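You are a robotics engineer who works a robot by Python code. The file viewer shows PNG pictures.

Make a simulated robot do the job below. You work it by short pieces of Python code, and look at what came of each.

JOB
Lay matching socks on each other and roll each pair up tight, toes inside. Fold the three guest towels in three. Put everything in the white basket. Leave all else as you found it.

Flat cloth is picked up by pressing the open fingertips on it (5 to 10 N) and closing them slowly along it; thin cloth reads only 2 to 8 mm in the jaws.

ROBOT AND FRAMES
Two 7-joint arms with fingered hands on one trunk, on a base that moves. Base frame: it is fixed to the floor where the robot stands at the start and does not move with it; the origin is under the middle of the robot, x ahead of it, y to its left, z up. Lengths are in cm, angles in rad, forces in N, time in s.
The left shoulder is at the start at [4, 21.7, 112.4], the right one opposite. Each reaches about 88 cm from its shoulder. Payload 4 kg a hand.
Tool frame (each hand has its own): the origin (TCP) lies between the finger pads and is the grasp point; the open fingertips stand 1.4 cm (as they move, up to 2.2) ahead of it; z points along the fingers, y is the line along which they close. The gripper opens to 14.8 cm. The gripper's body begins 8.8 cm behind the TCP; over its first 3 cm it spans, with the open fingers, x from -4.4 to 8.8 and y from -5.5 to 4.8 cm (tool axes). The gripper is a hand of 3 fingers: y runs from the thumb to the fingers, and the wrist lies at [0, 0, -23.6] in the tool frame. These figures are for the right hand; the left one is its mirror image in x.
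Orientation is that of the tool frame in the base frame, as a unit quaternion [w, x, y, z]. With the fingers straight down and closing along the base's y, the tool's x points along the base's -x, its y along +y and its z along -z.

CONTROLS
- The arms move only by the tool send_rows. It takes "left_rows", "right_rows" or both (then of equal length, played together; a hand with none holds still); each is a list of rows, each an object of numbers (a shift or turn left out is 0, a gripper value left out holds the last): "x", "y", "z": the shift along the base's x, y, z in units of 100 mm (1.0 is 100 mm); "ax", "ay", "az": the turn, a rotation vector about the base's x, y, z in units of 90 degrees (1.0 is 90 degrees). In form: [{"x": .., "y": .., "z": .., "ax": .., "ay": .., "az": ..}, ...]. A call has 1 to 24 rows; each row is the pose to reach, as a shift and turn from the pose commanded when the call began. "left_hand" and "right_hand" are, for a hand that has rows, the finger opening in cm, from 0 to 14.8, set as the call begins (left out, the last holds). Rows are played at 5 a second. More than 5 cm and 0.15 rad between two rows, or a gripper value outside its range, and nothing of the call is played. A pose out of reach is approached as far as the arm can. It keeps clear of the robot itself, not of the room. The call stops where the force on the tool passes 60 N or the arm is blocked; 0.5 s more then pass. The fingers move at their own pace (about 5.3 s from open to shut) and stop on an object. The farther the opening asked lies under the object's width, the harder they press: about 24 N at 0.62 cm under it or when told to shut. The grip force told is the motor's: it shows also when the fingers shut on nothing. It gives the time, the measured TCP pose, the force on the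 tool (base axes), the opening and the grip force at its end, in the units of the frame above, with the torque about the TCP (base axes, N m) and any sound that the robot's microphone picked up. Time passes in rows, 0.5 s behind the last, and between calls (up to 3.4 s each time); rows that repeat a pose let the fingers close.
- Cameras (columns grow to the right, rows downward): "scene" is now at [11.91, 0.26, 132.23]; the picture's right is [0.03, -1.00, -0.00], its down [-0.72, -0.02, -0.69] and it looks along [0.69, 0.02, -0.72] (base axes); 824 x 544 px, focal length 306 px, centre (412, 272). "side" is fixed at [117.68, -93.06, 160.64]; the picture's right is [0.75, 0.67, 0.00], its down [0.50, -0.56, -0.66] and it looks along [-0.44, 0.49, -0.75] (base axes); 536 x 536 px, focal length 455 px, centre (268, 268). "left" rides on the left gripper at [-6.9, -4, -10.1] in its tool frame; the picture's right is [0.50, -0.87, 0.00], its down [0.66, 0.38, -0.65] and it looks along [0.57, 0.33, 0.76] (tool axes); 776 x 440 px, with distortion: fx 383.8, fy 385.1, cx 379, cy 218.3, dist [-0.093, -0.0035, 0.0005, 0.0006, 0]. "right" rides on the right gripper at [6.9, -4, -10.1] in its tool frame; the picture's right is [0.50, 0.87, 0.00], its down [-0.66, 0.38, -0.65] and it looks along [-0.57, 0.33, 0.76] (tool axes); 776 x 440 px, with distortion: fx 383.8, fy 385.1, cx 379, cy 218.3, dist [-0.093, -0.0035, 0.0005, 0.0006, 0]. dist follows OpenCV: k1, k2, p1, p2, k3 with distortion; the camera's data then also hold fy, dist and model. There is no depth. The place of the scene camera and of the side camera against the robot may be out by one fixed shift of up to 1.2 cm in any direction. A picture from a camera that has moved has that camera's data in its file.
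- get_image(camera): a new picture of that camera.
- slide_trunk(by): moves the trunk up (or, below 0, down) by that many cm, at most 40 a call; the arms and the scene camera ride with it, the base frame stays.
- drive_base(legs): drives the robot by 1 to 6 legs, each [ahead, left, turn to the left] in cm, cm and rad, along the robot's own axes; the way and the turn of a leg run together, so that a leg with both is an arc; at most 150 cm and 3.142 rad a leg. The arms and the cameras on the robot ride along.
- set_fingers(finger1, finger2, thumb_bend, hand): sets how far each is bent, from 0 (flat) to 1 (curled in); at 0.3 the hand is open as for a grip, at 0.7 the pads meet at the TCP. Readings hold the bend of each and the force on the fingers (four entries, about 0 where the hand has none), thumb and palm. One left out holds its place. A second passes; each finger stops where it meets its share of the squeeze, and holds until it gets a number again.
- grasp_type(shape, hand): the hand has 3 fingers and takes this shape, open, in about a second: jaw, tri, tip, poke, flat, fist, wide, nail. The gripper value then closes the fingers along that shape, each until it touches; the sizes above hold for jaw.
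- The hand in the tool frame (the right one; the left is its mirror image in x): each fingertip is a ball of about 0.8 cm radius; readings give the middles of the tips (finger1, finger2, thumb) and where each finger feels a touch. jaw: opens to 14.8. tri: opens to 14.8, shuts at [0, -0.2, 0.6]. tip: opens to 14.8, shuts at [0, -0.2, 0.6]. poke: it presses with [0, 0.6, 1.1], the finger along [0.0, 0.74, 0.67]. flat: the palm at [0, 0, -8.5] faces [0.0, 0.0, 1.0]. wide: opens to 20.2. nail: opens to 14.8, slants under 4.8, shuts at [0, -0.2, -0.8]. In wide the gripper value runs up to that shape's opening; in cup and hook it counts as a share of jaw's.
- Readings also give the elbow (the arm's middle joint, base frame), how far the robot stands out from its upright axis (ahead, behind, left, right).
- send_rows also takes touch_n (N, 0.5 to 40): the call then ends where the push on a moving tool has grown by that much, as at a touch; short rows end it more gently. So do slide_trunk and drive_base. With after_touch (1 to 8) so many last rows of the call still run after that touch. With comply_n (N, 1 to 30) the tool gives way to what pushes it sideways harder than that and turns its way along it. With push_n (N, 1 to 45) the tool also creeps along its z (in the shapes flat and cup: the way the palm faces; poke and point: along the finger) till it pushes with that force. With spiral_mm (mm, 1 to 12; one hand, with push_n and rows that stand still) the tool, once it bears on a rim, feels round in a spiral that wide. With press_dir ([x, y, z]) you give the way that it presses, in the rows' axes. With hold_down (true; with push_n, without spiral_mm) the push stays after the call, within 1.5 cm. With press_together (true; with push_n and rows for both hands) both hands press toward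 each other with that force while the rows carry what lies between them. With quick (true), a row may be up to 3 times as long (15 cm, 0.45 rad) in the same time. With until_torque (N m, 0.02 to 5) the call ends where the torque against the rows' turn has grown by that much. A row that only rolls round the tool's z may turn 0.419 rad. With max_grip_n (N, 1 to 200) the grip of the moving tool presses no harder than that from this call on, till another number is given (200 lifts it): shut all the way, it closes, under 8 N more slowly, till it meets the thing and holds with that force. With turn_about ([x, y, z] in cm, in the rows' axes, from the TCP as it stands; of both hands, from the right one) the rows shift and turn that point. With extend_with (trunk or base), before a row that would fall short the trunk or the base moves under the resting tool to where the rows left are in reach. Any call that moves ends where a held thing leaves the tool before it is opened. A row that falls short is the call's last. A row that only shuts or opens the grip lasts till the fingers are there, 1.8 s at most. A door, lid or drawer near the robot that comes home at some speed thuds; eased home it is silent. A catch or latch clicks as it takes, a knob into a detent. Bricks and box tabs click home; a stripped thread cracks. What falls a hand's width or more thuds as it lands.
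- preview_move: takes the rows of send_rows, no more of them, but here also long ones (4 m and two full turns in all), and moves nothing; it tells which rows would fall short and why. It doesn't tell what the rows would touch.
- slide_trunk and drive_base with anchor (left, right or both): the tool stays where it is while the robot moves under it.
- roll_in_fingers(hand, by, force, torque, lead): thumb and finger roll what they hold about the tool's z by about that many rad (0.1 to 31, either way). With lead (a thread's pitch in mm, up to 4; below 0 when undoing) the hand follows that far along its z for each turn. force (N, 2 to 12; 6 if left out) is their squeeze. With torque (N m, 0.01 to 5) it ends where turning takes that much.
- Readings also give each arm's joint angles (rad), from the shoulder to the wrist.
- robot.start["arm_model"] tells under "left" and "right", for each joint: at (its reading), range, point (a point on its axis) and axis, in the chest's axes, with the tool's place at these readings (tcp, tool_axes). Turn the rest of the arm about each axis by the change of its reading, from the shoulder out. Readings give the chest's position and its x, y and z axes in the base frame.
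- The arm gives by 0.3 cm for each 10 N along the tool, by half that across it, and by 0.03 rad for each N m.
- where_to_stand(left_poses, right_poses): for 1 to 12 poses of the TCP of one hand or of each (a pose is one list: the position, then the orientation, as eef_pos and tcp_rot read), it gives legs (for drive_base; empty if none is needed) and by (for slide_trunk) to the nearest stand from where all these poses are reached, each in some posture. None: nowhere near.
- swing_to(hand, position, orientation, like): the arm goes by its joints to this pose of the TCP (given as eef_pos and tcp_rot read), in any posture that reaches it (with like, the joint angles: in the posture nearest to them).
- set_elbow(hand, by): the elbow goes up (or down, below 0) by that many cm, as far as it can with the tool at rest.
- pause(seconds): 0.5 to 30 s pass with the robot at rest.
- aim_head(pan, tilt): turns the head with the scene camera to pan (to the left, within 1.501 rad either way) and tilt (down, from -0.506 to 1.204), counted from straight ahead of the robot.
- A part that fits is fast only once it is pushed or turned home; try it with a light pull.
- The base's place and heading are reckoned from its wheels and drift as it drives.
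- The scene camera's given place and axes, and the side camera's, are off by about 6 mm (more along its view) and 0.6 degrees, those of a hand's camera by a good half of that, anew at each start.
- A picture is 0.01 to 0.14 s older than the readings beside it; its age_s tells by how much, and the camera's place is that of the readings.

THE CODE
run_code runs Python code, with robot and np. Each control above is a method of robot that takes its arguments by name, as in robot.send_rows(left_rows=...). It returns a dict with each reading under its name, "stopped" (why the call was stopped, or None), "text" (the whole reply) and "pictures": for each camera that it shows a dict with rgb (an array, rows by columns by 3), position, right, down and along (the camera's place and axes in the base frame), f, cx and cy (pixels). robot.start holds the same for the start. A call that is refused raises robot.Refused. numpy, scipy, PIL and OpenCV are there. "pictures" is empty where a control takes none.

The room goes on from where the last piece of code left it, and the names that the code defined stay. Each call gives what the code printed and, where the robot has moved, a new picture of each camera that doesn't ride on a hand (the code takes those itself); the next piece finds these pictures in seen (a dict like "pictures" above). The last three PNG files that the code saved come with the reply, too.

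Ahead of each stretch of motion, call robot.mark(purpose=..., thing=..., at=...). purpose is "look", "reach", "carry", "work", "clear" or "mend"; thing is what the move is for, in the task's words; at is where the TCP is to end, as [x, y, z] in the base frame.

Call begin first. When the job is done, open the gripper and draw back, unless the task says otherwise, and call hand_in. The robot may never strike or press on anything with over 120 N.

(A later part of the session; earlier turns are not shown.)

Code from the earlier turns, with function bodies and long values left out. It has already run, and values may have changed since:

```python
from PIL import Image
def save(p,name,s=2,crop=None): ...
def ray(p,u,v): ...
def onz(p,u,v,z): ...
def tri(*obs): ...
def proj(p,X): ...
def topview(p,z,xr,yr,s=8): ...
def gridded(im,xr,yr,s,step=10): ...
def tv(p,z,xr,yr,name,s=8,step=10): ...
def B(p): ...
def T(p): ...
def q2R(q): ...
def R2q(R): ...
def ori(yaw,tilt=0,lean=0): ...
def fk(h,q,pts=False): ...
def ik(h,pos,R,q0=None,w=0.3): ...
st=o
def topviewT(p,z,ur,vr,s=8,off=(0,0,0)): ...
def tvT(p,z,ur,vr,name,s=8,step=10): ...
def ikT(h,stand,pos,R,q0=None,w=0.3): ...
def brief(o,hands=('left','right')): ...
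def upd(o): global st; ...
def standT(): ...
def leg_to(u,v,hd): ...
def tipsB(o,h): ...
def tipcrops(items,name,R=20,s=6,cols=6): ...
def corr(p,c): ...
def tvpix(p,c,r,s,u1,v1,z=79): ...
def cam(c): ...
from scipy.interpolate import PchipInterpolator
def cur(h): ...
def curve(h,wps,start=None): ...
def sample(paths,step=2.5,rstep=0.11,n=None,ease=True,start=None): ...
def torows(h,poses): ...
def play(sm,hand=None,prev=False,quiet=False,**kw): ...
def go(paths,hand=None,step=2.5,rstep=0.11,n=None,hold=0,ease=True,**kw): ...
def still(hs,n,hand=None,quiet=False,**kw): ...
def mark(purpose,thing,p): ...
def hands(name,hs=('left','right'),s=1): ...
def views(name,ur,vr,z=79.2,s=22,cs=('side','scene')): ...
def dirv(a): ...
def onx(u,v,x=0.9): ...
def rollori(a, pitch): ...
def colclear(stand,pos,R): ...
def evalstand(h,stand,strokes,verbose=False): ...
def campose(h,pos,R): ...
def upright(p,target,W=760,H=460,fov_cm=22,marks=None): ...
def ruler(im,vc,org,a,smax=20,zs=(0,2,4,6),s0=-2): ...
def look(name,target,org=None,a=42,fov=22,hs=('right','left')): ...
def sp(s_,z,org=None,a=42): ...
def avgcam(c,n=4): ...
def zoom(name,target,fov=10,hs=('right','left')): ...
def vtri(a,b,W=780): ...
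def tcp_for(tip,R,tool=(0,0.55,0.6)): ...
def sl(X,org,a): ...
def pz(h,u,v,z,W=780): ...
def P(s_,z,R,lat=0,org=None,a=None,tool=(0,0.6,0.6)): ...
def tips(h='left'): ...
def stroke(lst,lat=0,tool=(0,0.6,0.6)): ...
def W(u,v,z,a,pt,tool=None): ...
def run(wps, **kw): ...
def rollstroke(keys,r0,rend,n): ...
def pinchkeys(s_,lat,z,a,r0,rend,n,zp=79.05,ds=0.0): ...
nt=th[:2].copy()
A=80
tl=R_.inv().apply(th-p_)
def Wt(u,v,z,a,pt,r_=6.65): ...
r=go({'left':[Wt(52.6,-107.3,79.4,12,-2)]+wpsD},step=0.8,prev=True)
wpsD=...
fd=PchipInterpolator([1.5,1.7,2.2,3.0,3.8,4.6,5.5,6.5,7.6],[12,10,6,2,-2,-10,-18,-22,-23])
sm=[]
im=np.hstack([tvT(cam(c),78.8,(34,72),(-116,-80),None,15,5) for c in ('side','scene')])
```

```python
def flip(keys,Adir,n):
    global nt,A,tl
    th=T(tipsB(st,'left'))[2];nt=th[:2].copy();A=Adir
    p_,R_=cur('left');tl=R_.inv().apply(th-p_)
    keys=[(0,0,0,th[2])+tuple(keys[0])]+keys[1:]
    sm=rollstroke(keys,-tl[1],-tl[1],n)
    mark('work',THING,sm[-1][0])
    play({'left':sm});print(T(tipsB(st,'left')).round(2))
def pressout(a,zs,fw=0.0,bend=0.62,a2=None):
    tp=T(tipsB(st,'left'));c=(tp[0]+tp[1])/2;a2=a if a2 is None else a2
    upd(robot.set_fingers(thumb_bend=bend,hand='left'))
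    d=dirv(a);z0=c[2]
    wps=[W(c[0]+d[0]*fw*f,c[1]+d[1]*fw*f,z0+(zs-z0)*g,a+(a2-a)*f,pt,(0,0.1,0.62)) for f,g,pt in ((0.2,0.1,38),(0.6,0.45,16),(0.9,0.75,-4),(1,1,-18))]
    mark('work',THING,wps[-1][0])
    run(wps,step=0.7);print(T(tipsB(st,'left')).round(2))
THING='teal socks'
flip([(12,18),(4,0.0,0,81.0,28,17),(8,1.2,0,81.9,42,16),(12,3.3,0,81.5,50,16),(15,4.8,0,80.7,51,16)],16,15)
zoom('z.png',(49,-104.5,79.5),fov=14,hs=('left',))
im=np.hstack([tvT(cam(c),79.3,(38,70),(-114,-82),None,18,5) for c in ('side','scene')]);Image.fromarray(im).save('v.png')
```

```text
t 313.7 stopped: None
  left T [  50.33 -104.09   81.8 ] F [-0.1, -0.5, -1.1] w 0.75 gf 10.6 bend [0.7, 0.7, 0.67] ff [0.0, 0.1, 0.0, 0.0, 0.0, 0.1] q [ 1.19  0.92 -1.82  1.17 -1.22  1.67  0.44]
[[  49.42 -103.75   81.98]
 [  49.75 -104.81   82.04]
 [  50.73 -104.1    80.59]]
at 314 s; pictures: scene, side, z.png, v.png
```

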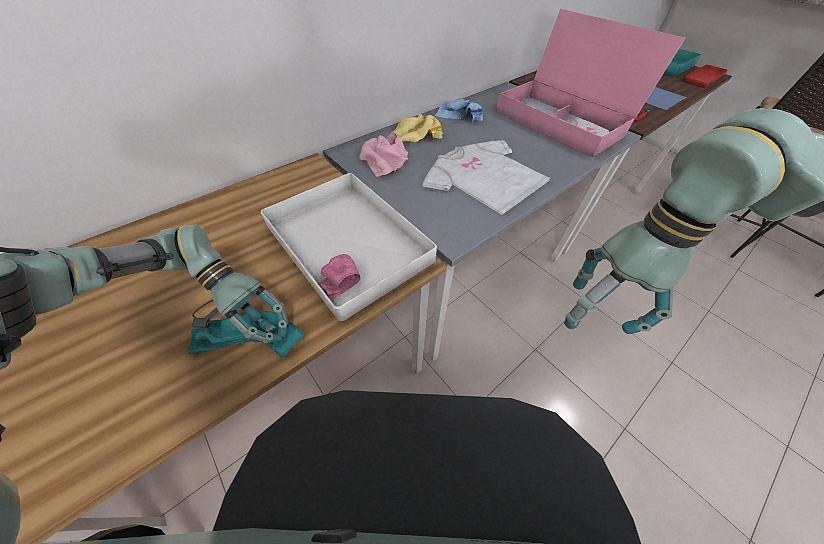

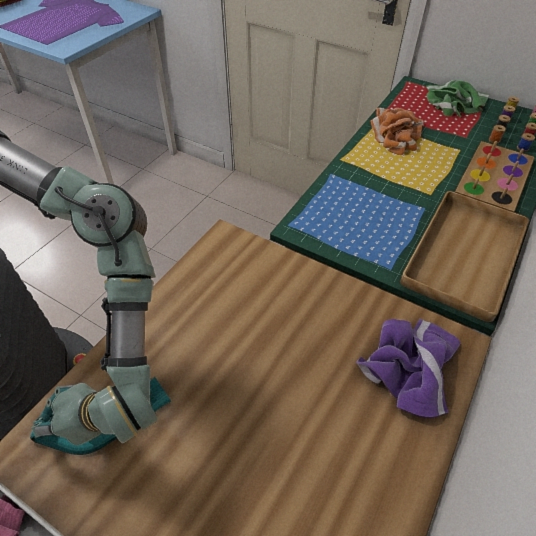

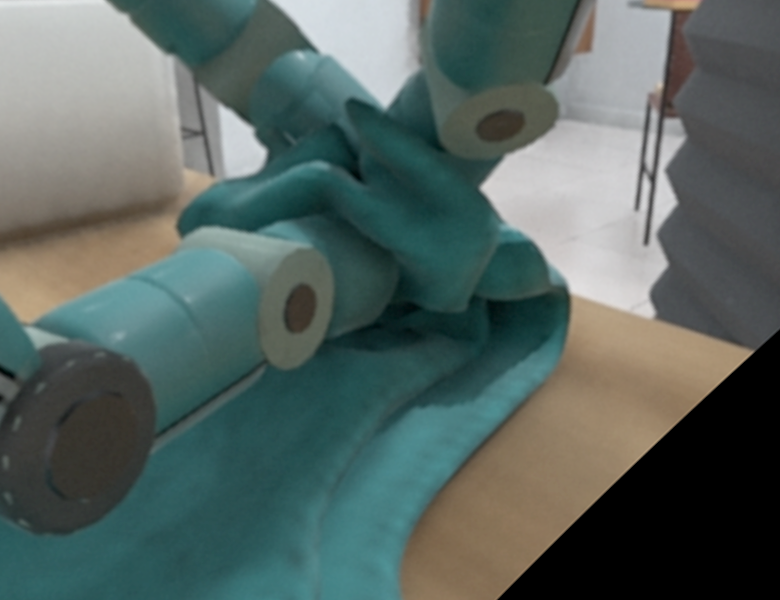

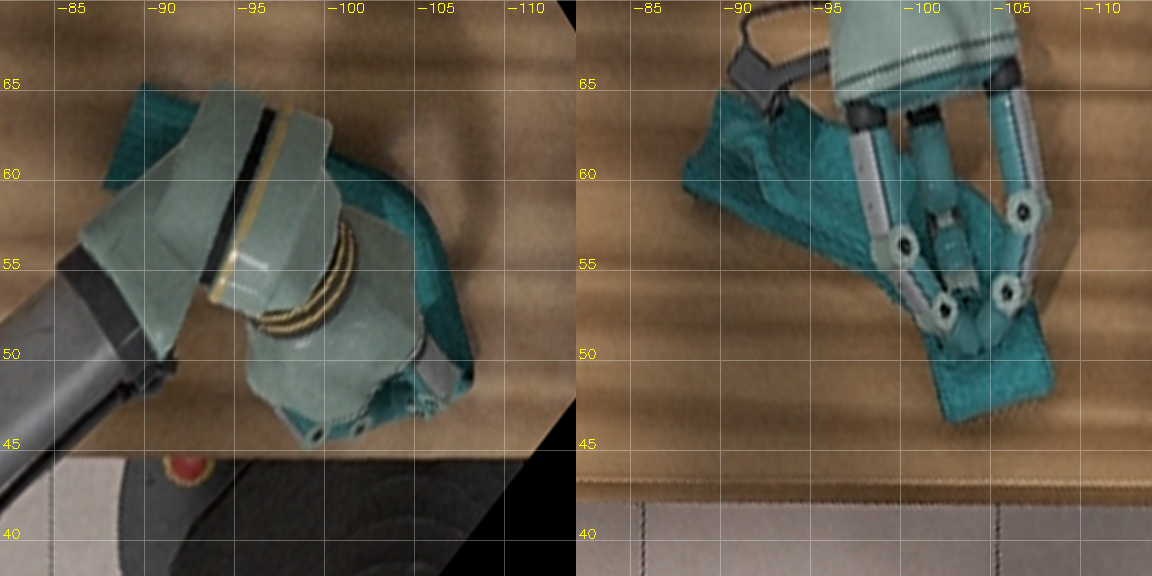

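```python
pressout(16,79.5,fw=0.0)
zoom('z.png',(50,-104.5,79.5),fov=14,hs=('left',))
im=np.hstack([tvT(cam(c),79.3,(38,70),(-114,-82),None,18,5) for c in ('side','scene','left')]);Image.fromarray(im).save('v.png')
```

```text
t 321.8 stopped: None
  left T [  49.37 -104.36   80.18] F [-0.6, 0.0, 1.9] w 0.65 gf 0.1 bend [0.72, 0.72, 0.62] ff [0.0, 0.0, 0.0, 0.0, 0.0, 0.0] q [ 1.47  0.8  -2.18  2.15 -2.71  1.57  2.12]
[[  49.61 -103.83   80.  ]
 [  49.77 -104.81   79.92]
 [  51.78 -103.65   80.3 ]]
at 322 s; pictures: scene, side, z.png, v.png
```

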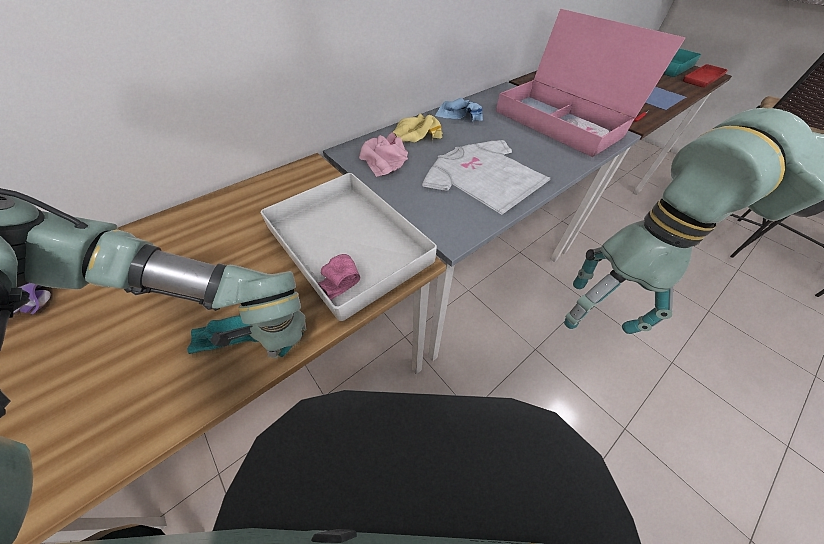

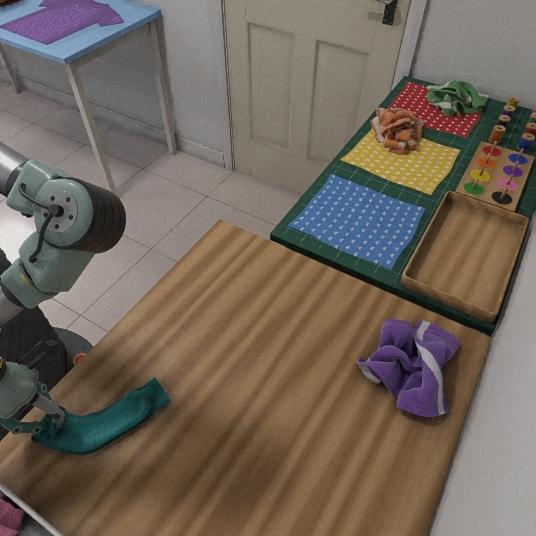

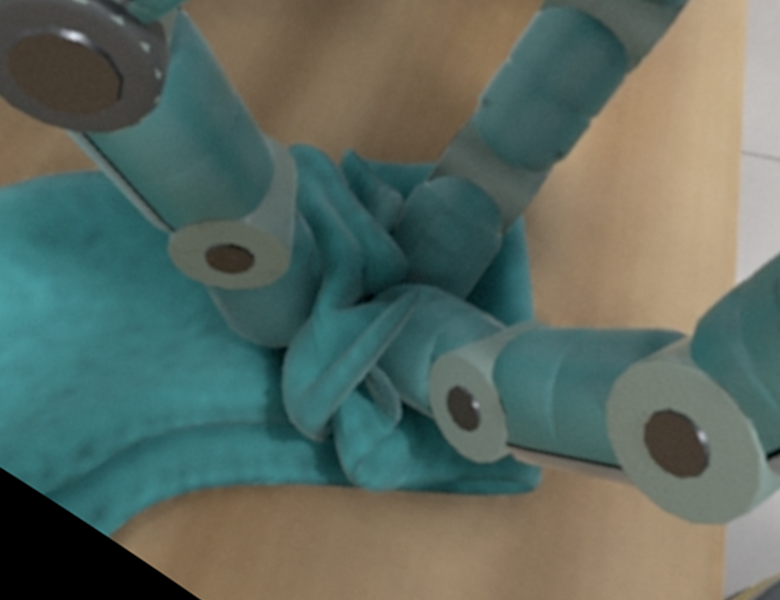

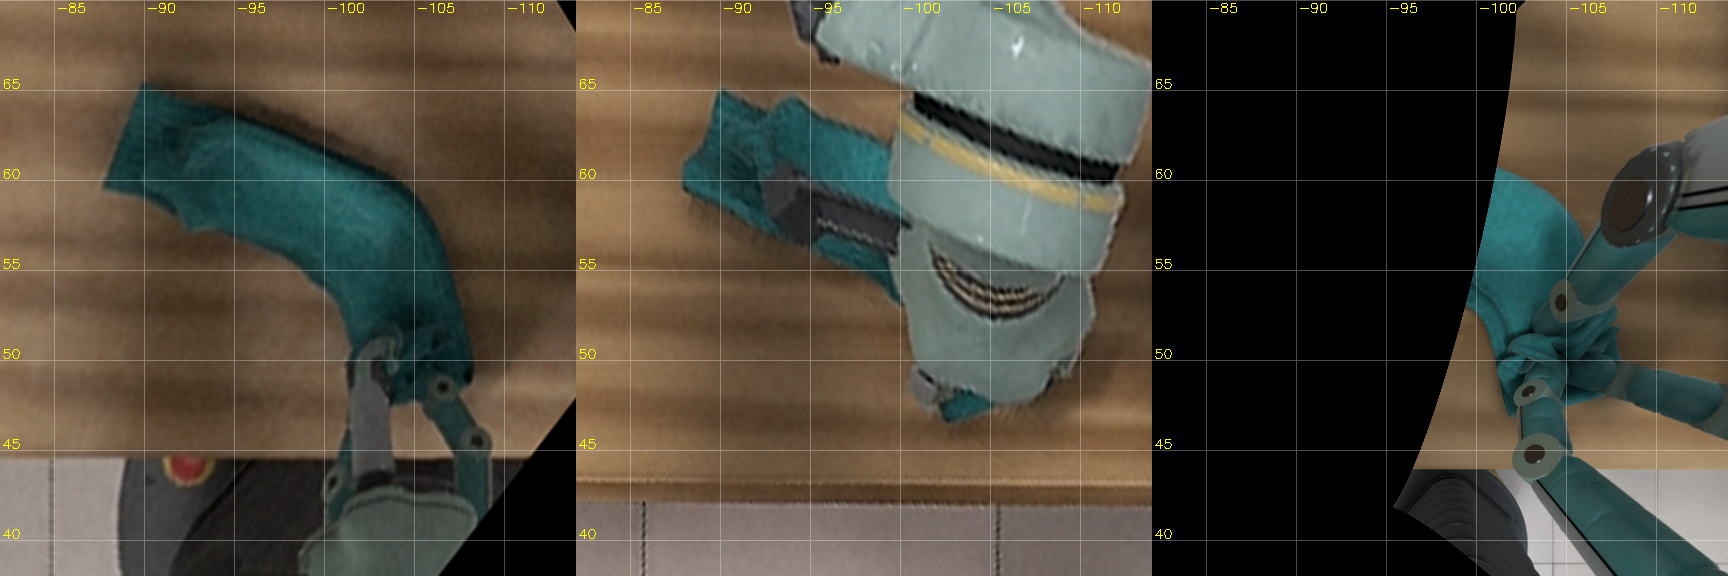

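```python
upd(robot.set_fingers(finger1=0.68,finger2=0.68,thumb_bend=0.46,hand='left'));brief(st,('left',))
print(T(tipsB(st,'left')).round(2))
p_,R_=cur('left')
wps=[(p_+[0,0,-0.15],R_),(p_+[0.2,0,2.4],rollori(16,-14)),Wt(50.6,-104.4,83.6,16,-8,5.3)]
mark('reach',THING,wps[-1][0])
run(wps,step=0.9)
print(T(tipsB(st,'left')).round(2))
zoom('z.png',(50,-104.5,79.5),fov=14,hs=('left',))
im=np.hstack([tvT(cam(c),79.6,(38,70),(-114,-82),None,18,5) for c in ('side','scene','left')]);Image.fromarray(im).save('v.png')
```

```text
t 323.2 stopped: None
  left T [  49.46 -104.4    80.26] F [0.9, 0.3, 3.7] w 4.05 gf 0.0 bend [0.71, 0.7, 0.46] ff [0.0, 0.1, 0.1, 0.1, 0.0, 0.0] q [ 1.47  0.8  -2.18  2.15 -2.71  1.57  2.12]
[[  49.13 -103.77   79.85]
 [  49.43 -105.15   79.57]
 [  54.32 -103.04   81.25]]
t 325.6 stopped: None
  left T [  45.43 -105.85   83.3 ] F [0.3, 0.2, 0.0] w 4.39 gf 0.1 bend [0.68, 0.68, 0.46] ff [0.0, 0.0, 0.0, 0.1, 0.0, 0.0] q [ 1.51  0.85 -2.09  2.22 -2.5   1.5   2.07]
[[  44.72 -104.96   82.63]
 [  45.26 -106.88   82.59]
 [  50.59 -104.4    83.47]]
at 326 s; pictures: scene, side, z.png, v.png
```

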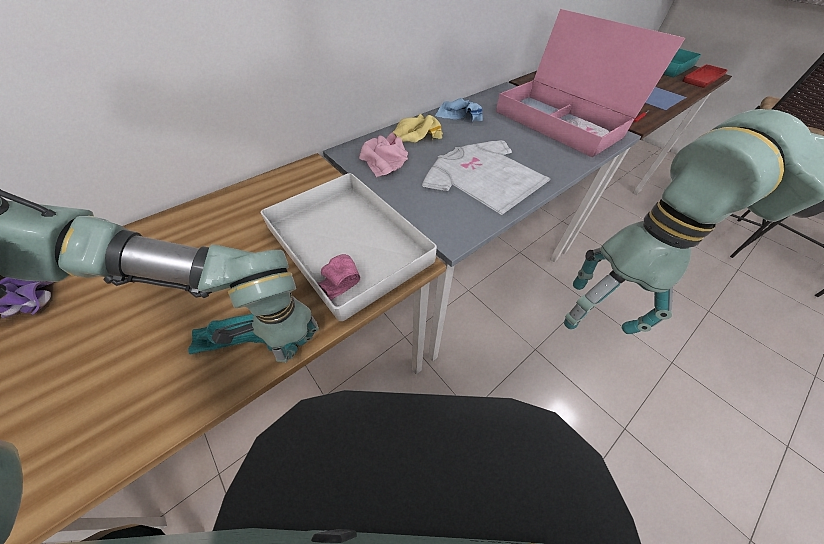

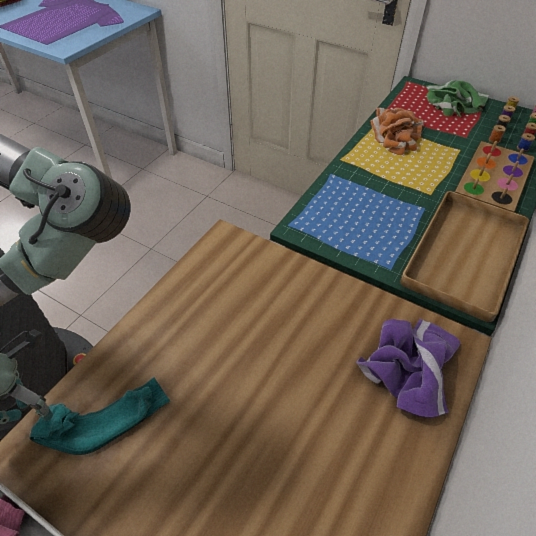

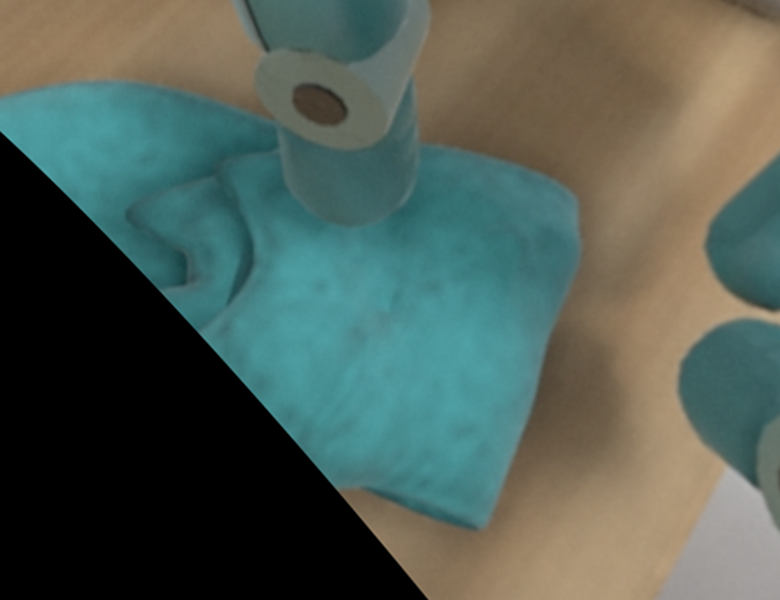

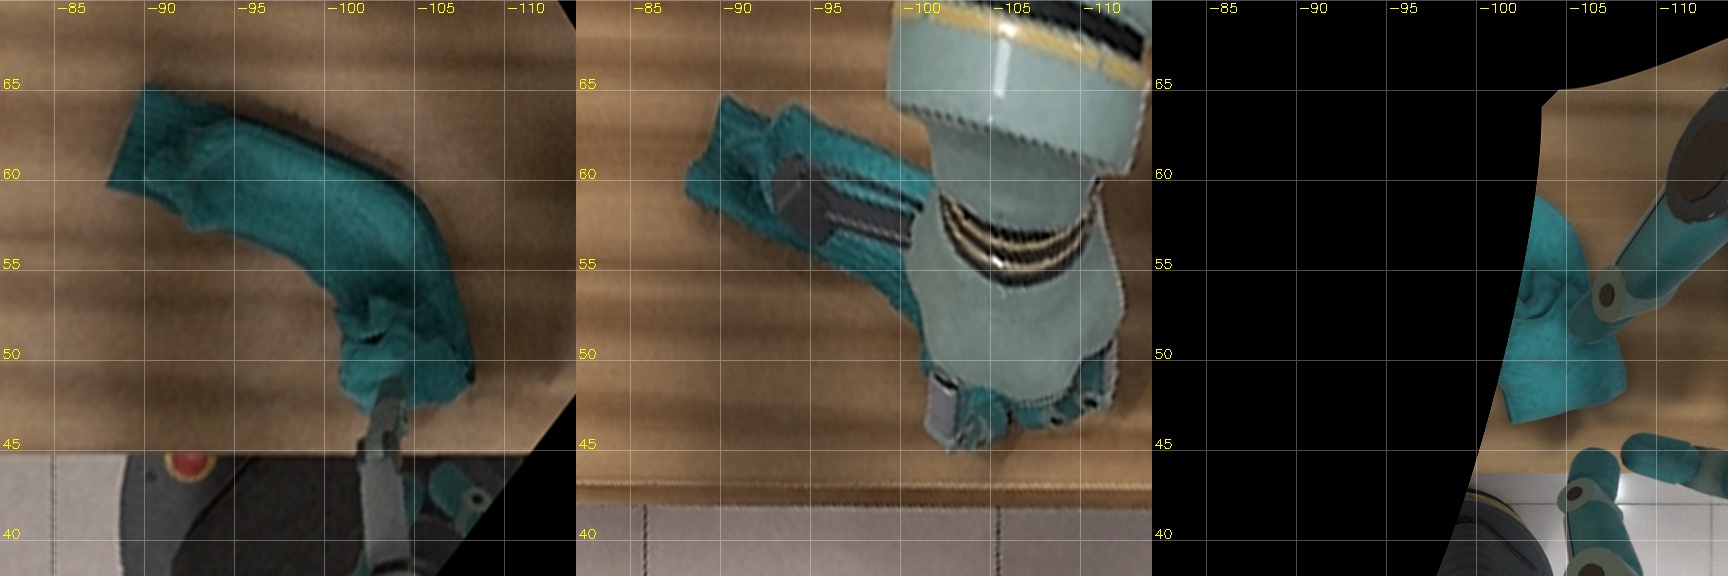

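```python
def scoop(u,v,z,a,r0,zp=79.05,rend=1.3,grip=11):
    def pt(r_): return -np.degrees(np.arcsin(np.clip((z-zp)/(r_+0.5),-0.5,0.75)))
    w0=Wt(u,v,z,a,pt(r0),r0)
    mark('reach',THING,w0[0])
    go({'left':[w0]},step=0.8,quiet=True);brief(st,('left',))
    n=int(np.ceil((r0-rend)/0.28))+1;sm=[]
    for k in range(1,n+1):
        r_=max(rend,r0-0.28*k);sm.append(Wt(u,v,z,a,pt(r_),r_))
    mark('work',THING,sm[-1][0])
    play({'left':sm},hand={'left':0.3},max_grip_n=grip);print(T(tipsB(st,'left')).round(2))
def shots(c,fov=14,zt=79.6):
    zoom('z.png',(c[0],c[1],79.8),fov=fov,hs=('left',))
    im=np.hstack([tvT(cam(k),zt,(40,72),(-114,-82),None,18,5) for k in ('side','scene','left')]);Image.fromarray(im).save('v.png')
scoop(50.1,-104.4,79.5,16,5.3)
shots((50,-104.5))
```

```text
t 327.7 stopped: None
  left T [  45.   -105.86   79.77] F [-0.1, -0.2, 1.8] w 4.45 gf 0.1 bend [0.68, 0.68, 0.45] ff [0.0, 0.0, 0.1, 0.1, 0.1, 0.1] q [ 1.41  0.85 -2.06  2.13 -2.48  1.4   2.05]
t 331.6 stopped: None
  left T [  48.74 -104.77   79.82] F [-0.3, 0.2, 3.4] w 0.54 gf 11.2 bend [0.71, 0.71, 0.67] ff [0.1, 0.0, 0.1, 0.0, 0.0, 0.0] q [ 1.46  0.83 -2.15  2.13 -2.65  1.51  2.09]
[[  48.48 -104.31   79.26]
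 [  48.52 -105.35   79.2 ]
 [  50.27 -104.42   79.63]]
at 332 s; pictures: scene, side, z.png, v.png
```

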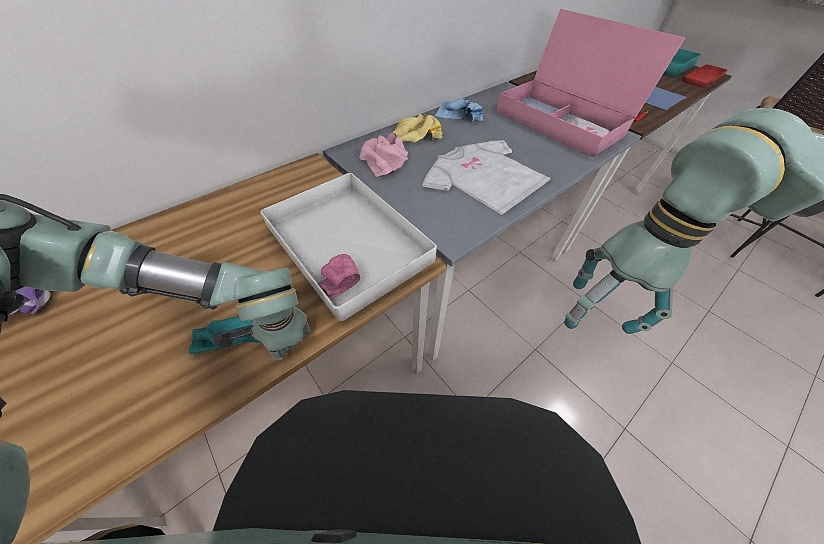

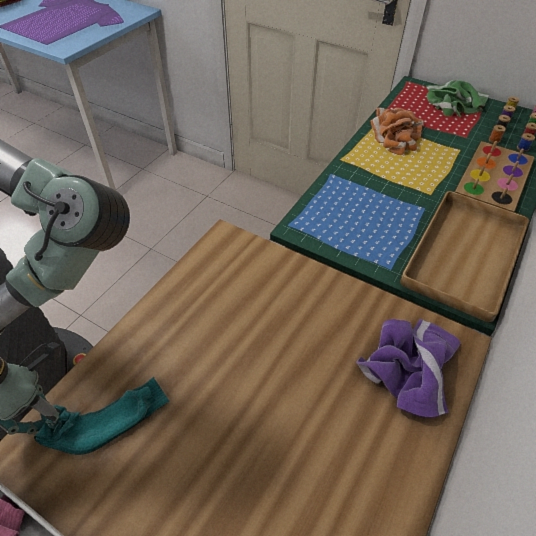

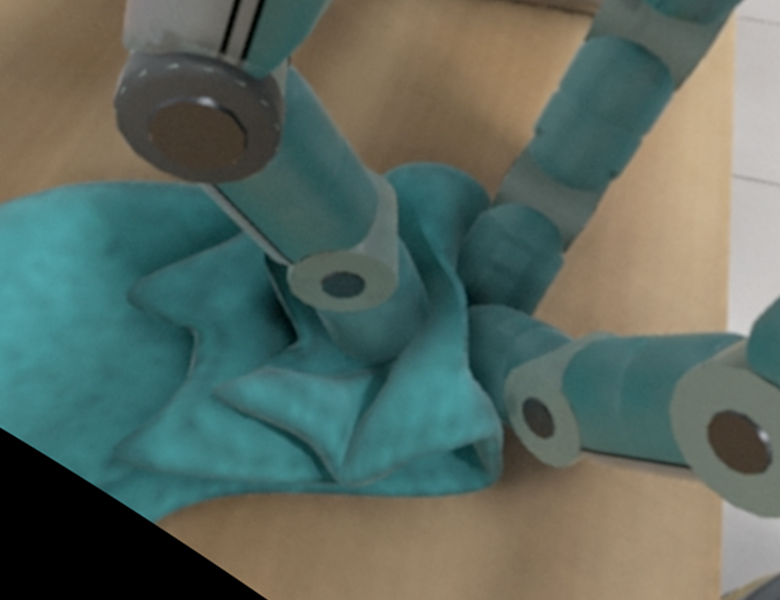

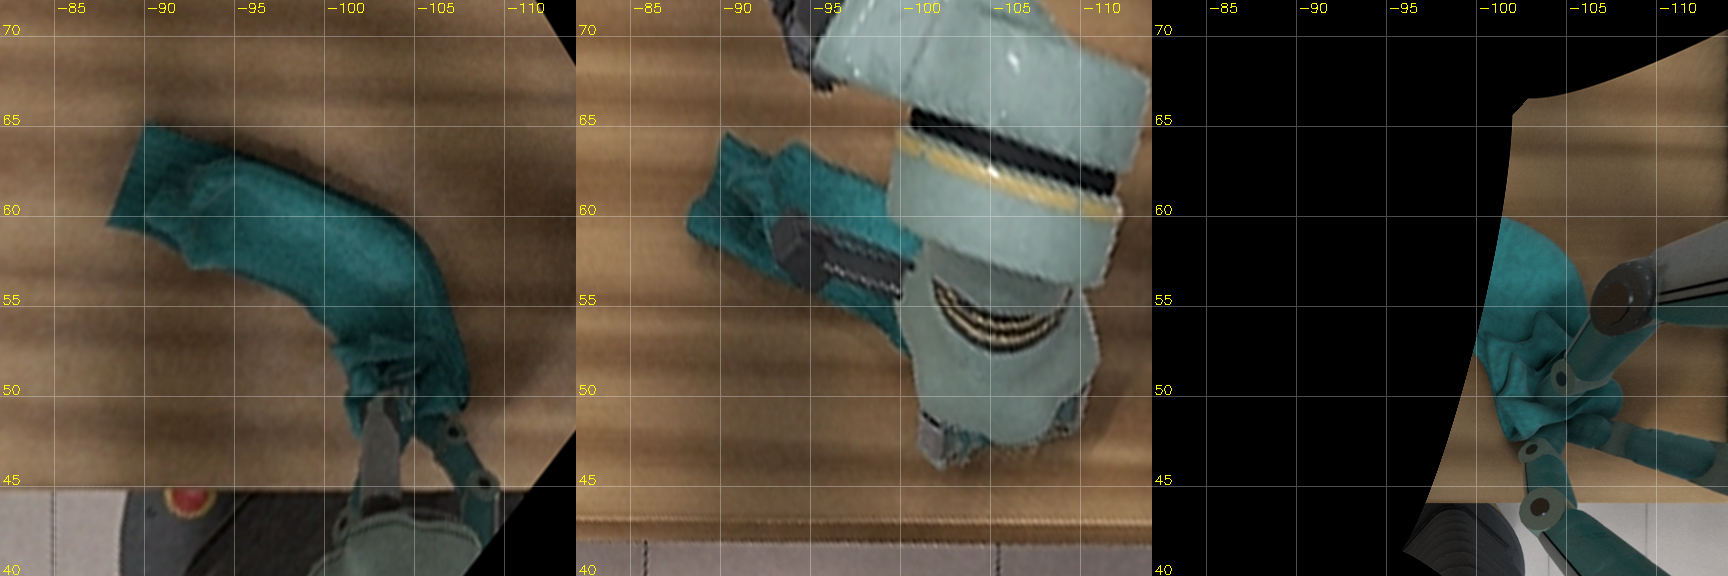

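```python
flip([(-14,16),(4,-0.2,0,81.3,6,19),(8,0.3,0,82.8,26,24),(12,1.8,0,83.0,43,30),(16,3.9,0,82.1,50,35),(20,5.7,0,80.8,51,37)],24,20)
shots((54,-102.5))
```

```text
t 337.1 stopped: None
  left T [  55.15 -102.41   82.21] F [0.5, -0.4, -0.6] w 0.48 gf 6.8 bend [0.7, 0.7, 0.67] ff [0.0, 0.0, 0.0, 0.0, 0.0, 0.1] q [ 1.12  1.06 -1.72  1.15 -1.06  1.51  0.62]
[[  54.11 -102.38   82.23]
 [  54.82 -103.34   82.21]
 [  55.43 -102.19   80.83]]
at 337 s; pictures: scene, side, z.png, v.png
```

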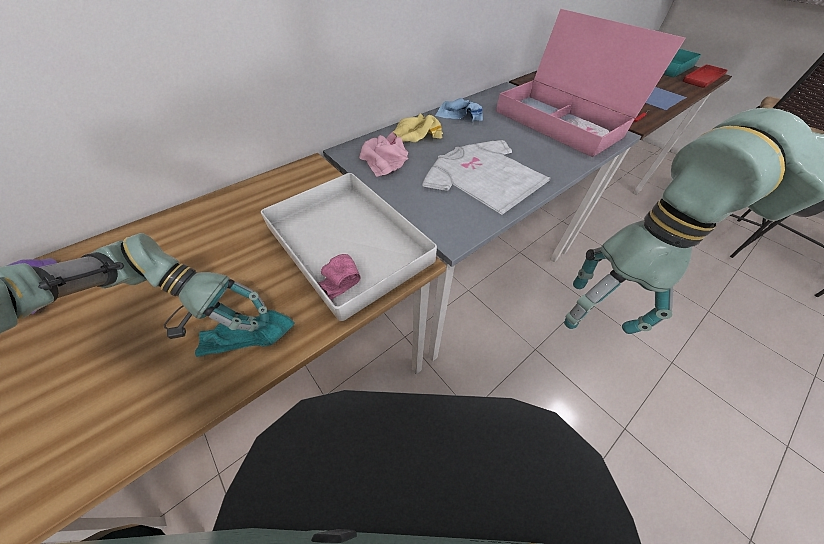

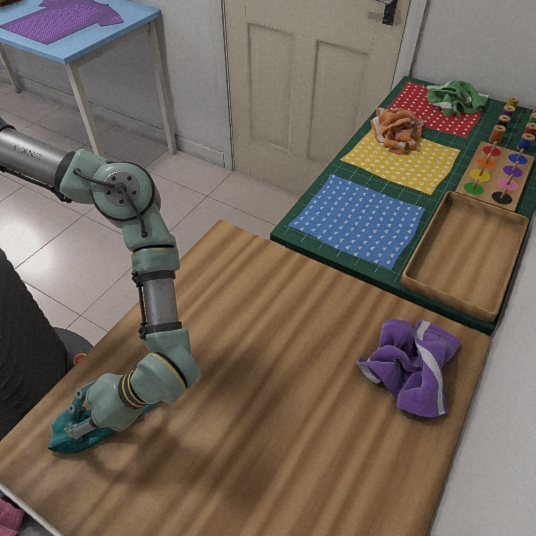

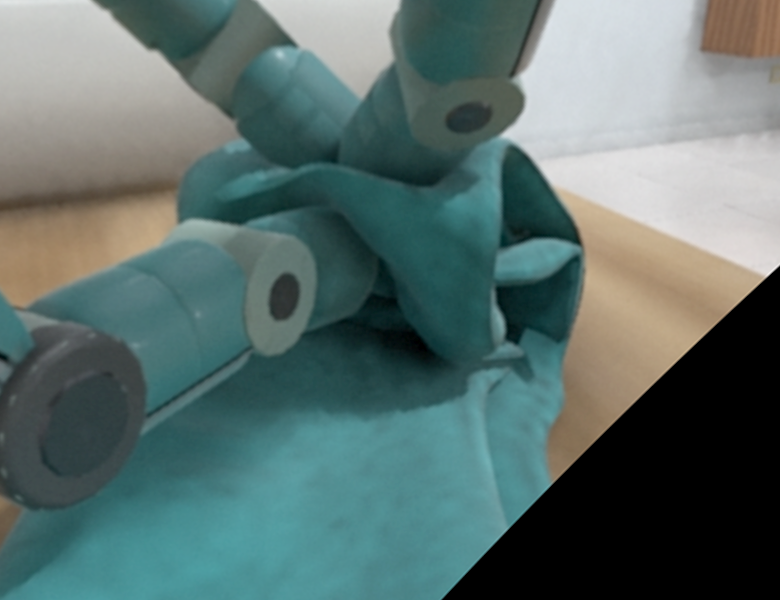

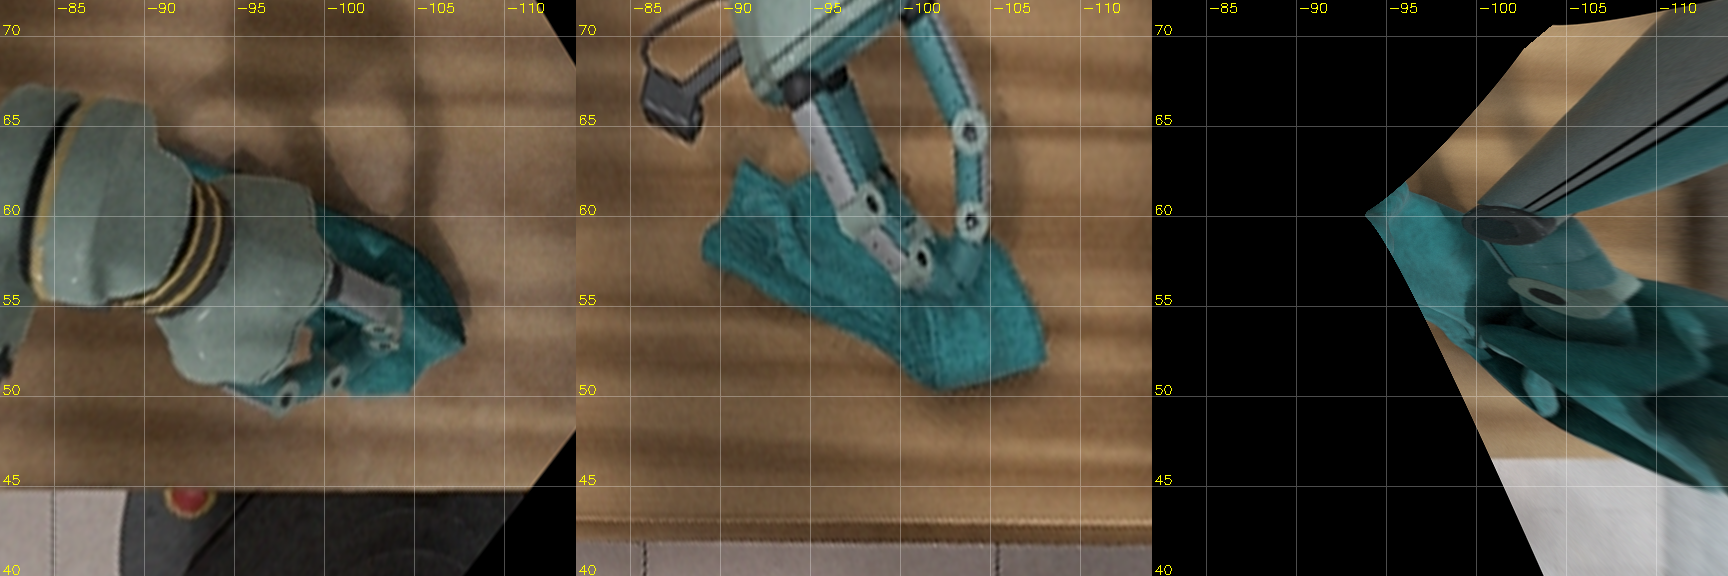

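```python
def pressback(a,zs,fw=0.0,bend=0.45,a2=None):
    tp=T(tipsB(st,'left'));c=(tp[0]+tp[1])/2;a2=a if a2 is None else a2
    p_,R_=cur('left');tool=R_.inv().apply(c-p_)
    d=dirv(a);z0=c[2]
    wps=[W(c[0]+d[0]*fw*f,c[1]+d[1]*fw*f,z0+(zs-z0)*g,a+(a2-a)*f,pt,tool) for f,g,pt in ((0.2,0.15,38),(0.6,0.5,16),(0.9,0.8,-2),(1,1,-14))]
    mark('work',THING,wps[-1][0])
    run(wps,step=0.7,rstep=0.14)
    upd(robot.set_fingers(finger1=0.68,finger2=0.68,thumb_bend=bend,hand='left'));brief(st,('left',));print(T(tipsB(st,'left')).round(2))
pressback(37,79.75,fw=0.3,a2=30)
shots((54,-102.5))
```

```text
t 339.6 stopped: None
  left T [  54.86 -102.75   80.74] F [-1.6, -0.4, 5.8] w 0.48 gf 6.0 bend [0.71, 0.71, 0.67] ff [0.0, 0.0, 0.0, 0.1, 0.0, 0.0] q [ 1.53  0.9  -2.17  1.97 -2.45  1.41  2.1 ]
t 341.1 stopped: None
  left T [  54.95 -102.7    80.65] F [-1.1, 0.0, 3.5] w 3.2 gf 0.0 bend [0.7, 0.7, 0.53] ff [0.0, 0.0, 0.0, 0.0, 0.0, 0.0] q [ 1.53  0.9  -2.17  1.96 -2.46  1.41  2.1 ]
[[  54.34 -102.23   80.13]
 [  54.98 -103.43   80.19]
 [  58.69 -100.57   80.95]]
at 341 s; pictures: scene, side, z.png, v.png
```

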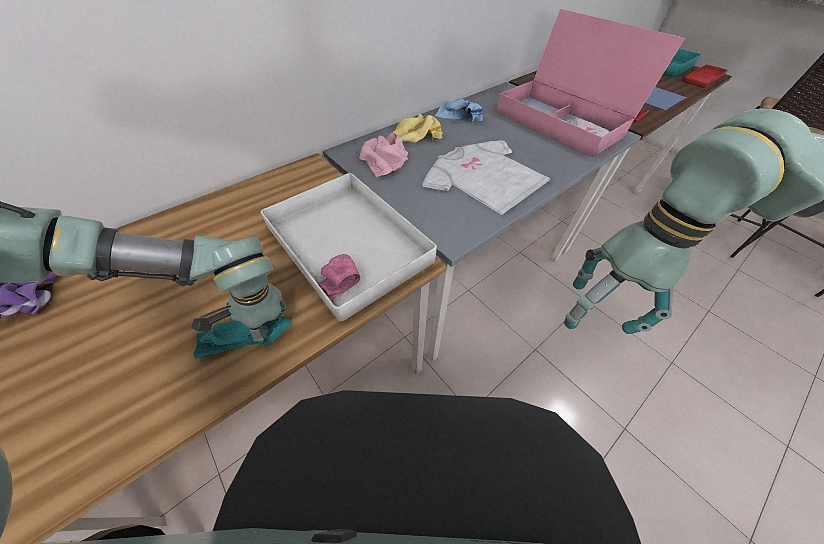

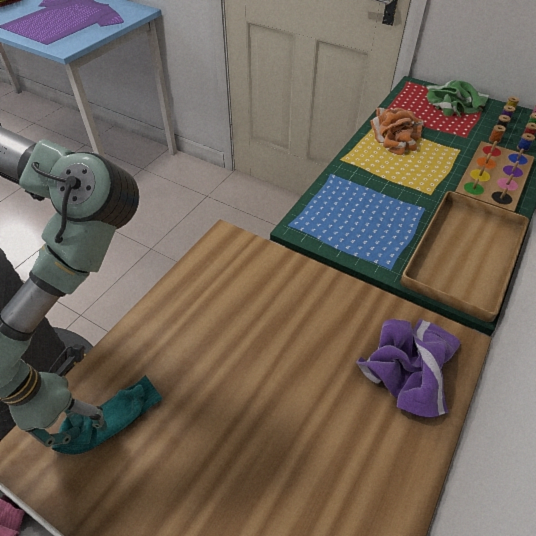

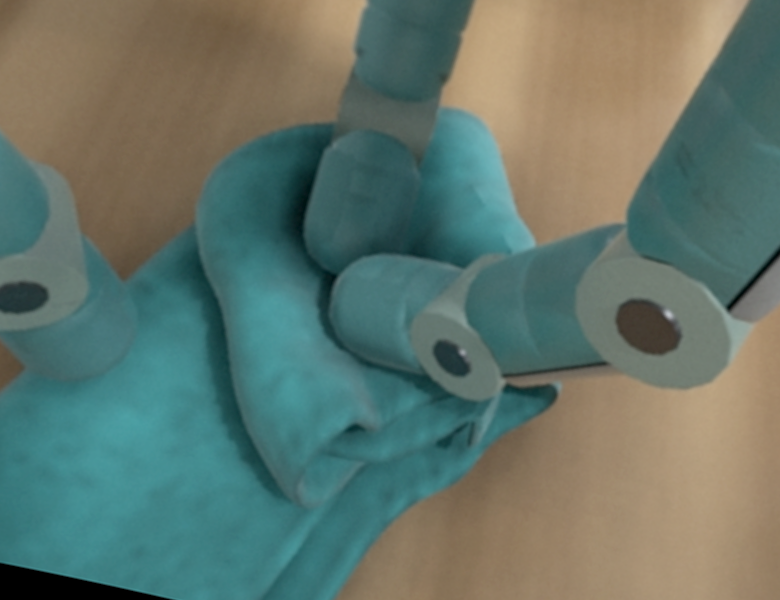

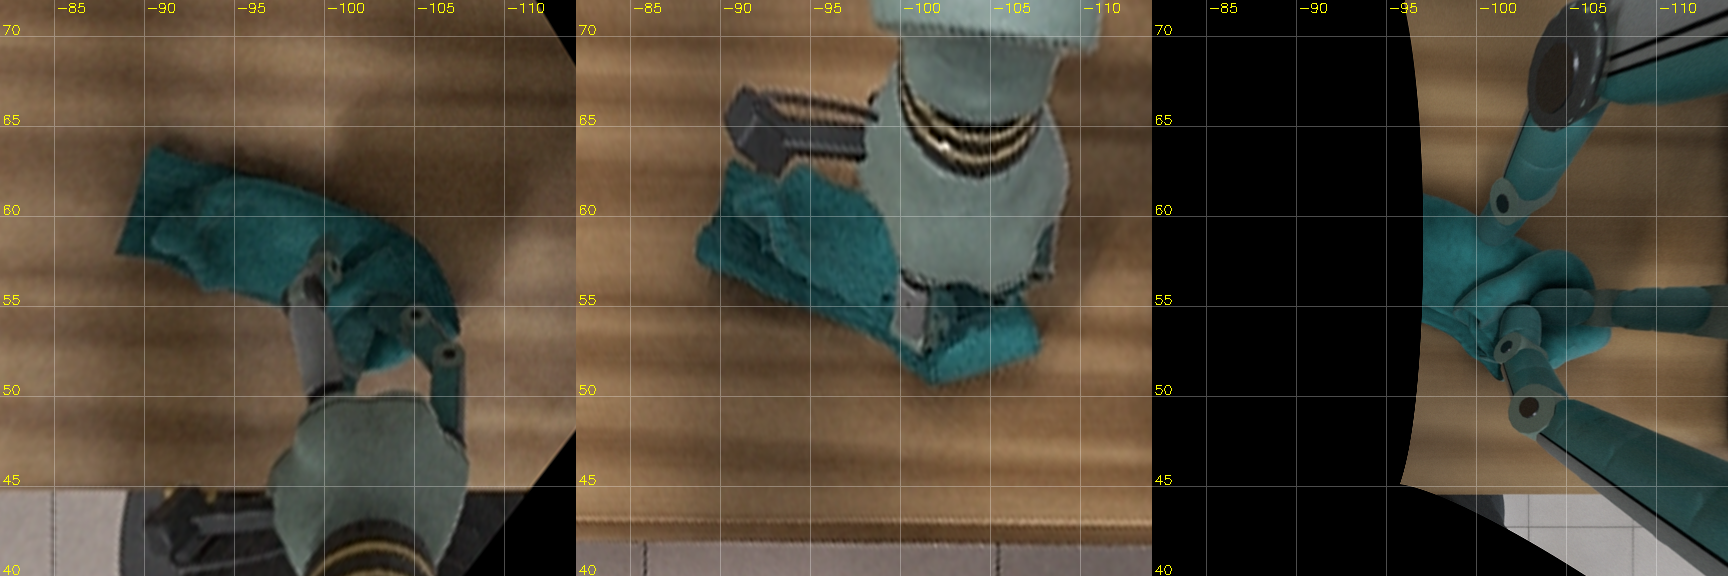

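```python
def stepback(u,v,a,r0,zh=84.0,pt=-10):
    p_,R_=cur('left')
    wps=[(p_+[0.1,0.1,2.3],R_),Wt(u,v,zh,a,pt,r0)]
    mark('reach',THING,wps[-1][0]);run(wps,step=1.0);print(T(tipsB(st,'left')).round(2))
stepback(54.5,-103.1,24,5.45)
shots((54,-102.5))
```

```text
t 344.6 stopped: None
  left T [  49.56 -105.22   83.46] F [-0.1, -0.1, -0.6] w 4.56 gf 0.0 bend [0.68, 0.68, 0.45] ff [0.0, 0.1, 0.1, 0.0, 0.1, 0.0] q [ 1.57  0.86 -2.14  2.12 -2.43  1.46  2.12]
[[  48.62 -104.46   82.76]
 [  49.51 -106.29   82.72]
 [  54.5  -102.92   83.75]]
at 345 s; pictures: scene, side, z.png, v.png
```

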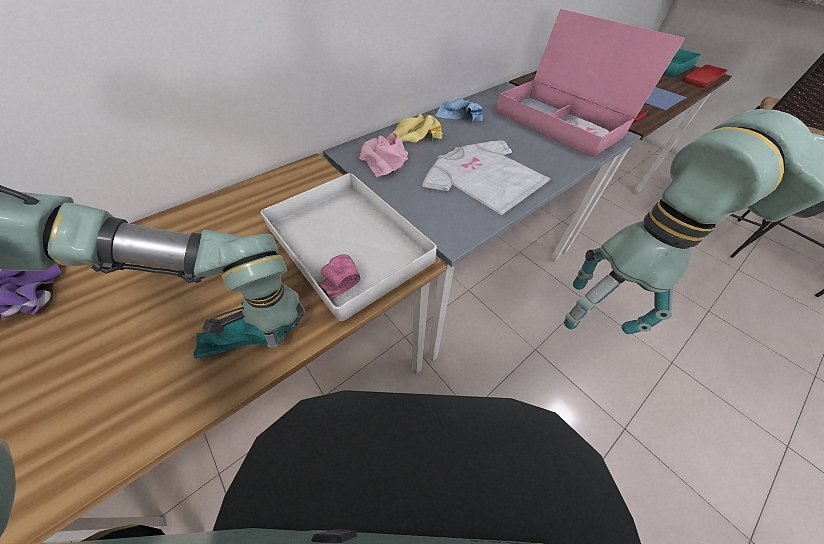

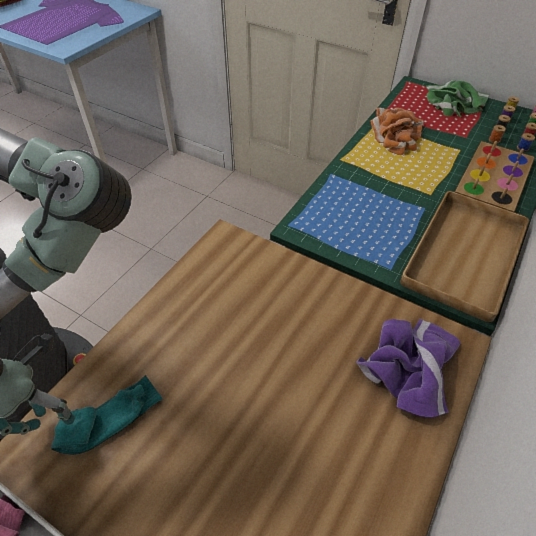

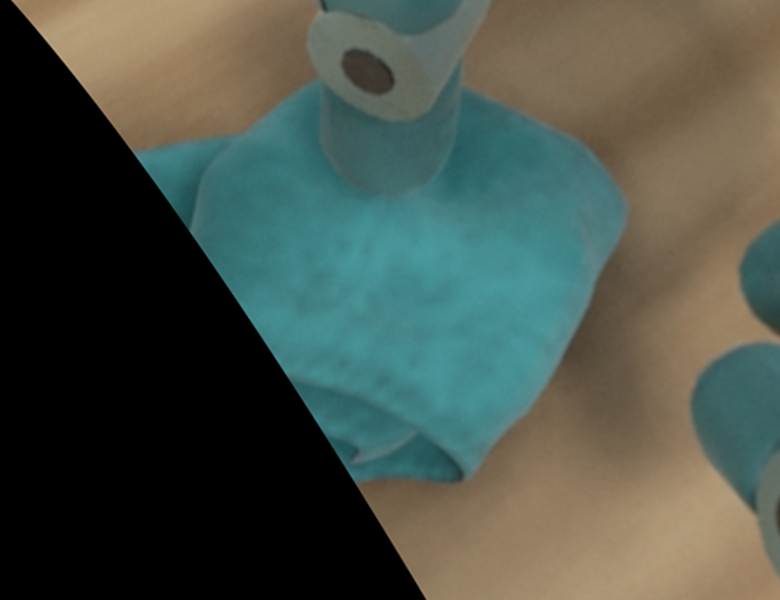

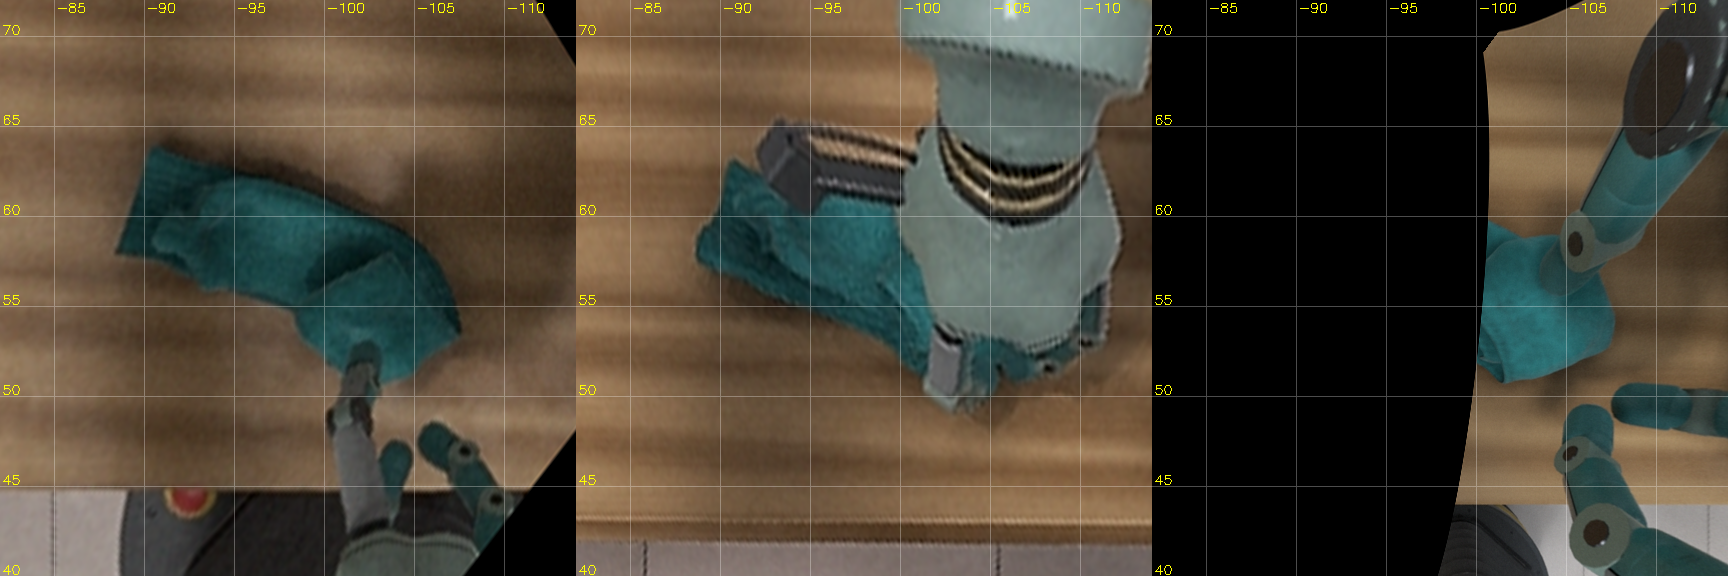

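```python
scoop(54.65,-103.05,80.0,24,5.45)
zoom('z0.png',(54,-103,79.8),fov=14,hs=('left',))
if st['left_grip_width']>0.35:
    flip([(-31,24),(4,-0.2,0,81.6,-10,29),(8,0.2,0,83.1,14,39),(12,1.5,0,83.5,36,51),(16,3.6,0,82.8,48,61),(21,5.9,0,81.0,51,66)],52,21)
shots((57,-99))
```

```text
t 346.4 stopped: None
  left T [  49.62 -105.24   79.8 ] F [-0.8, 0.0, 2.6] w 4.59 gf 0.1 bend [0.68, 0.68, 0.45] ff [0.1, 0.0, 0.0, 0.0, 0.0, 0.0] q [ 1.47  0.85 -2.13  2.05 -2.47  1.39  2.13]
t 350.2 stopped: None
  left T [  53.31 -103.64   79.77] F [-0.6, -0.4, 2.5] w 0.78 gf 10.9 bend [0.71, 0.71, 0.66] ff [0.0, 0.0, 0.1, 0.1, 0.1, 0.0] q [ 1.51  0.65 -2.34  2.04 -2.79  1.72  2.3 ]
[[  52.98 -103.25   79.17]
 [  53.4  -104.22   79.19]
 [  55.01 -102.97   80.05]]
t 355.6 stopped: None
  left T [ 58.51 -98.81  82.59] F [1.1, -0.7, 0.4] w 0.75 gf 11.0 bend [0.71, 0.71, 0.66] ff [0.0, 0.1, 0.0, 0.0, 0.0, 0.1] q [ 0.96  1.3  -1.62  1.37 -0.71  1.03  0.92]
[[ 57.66 -99.1   82.55]
 [ 58.76 -99.68  82.59]
 [ 58.65 -98.37  81.14]]
at 356 s; pictures: scene, side, z0.png, z.png, v.png
```

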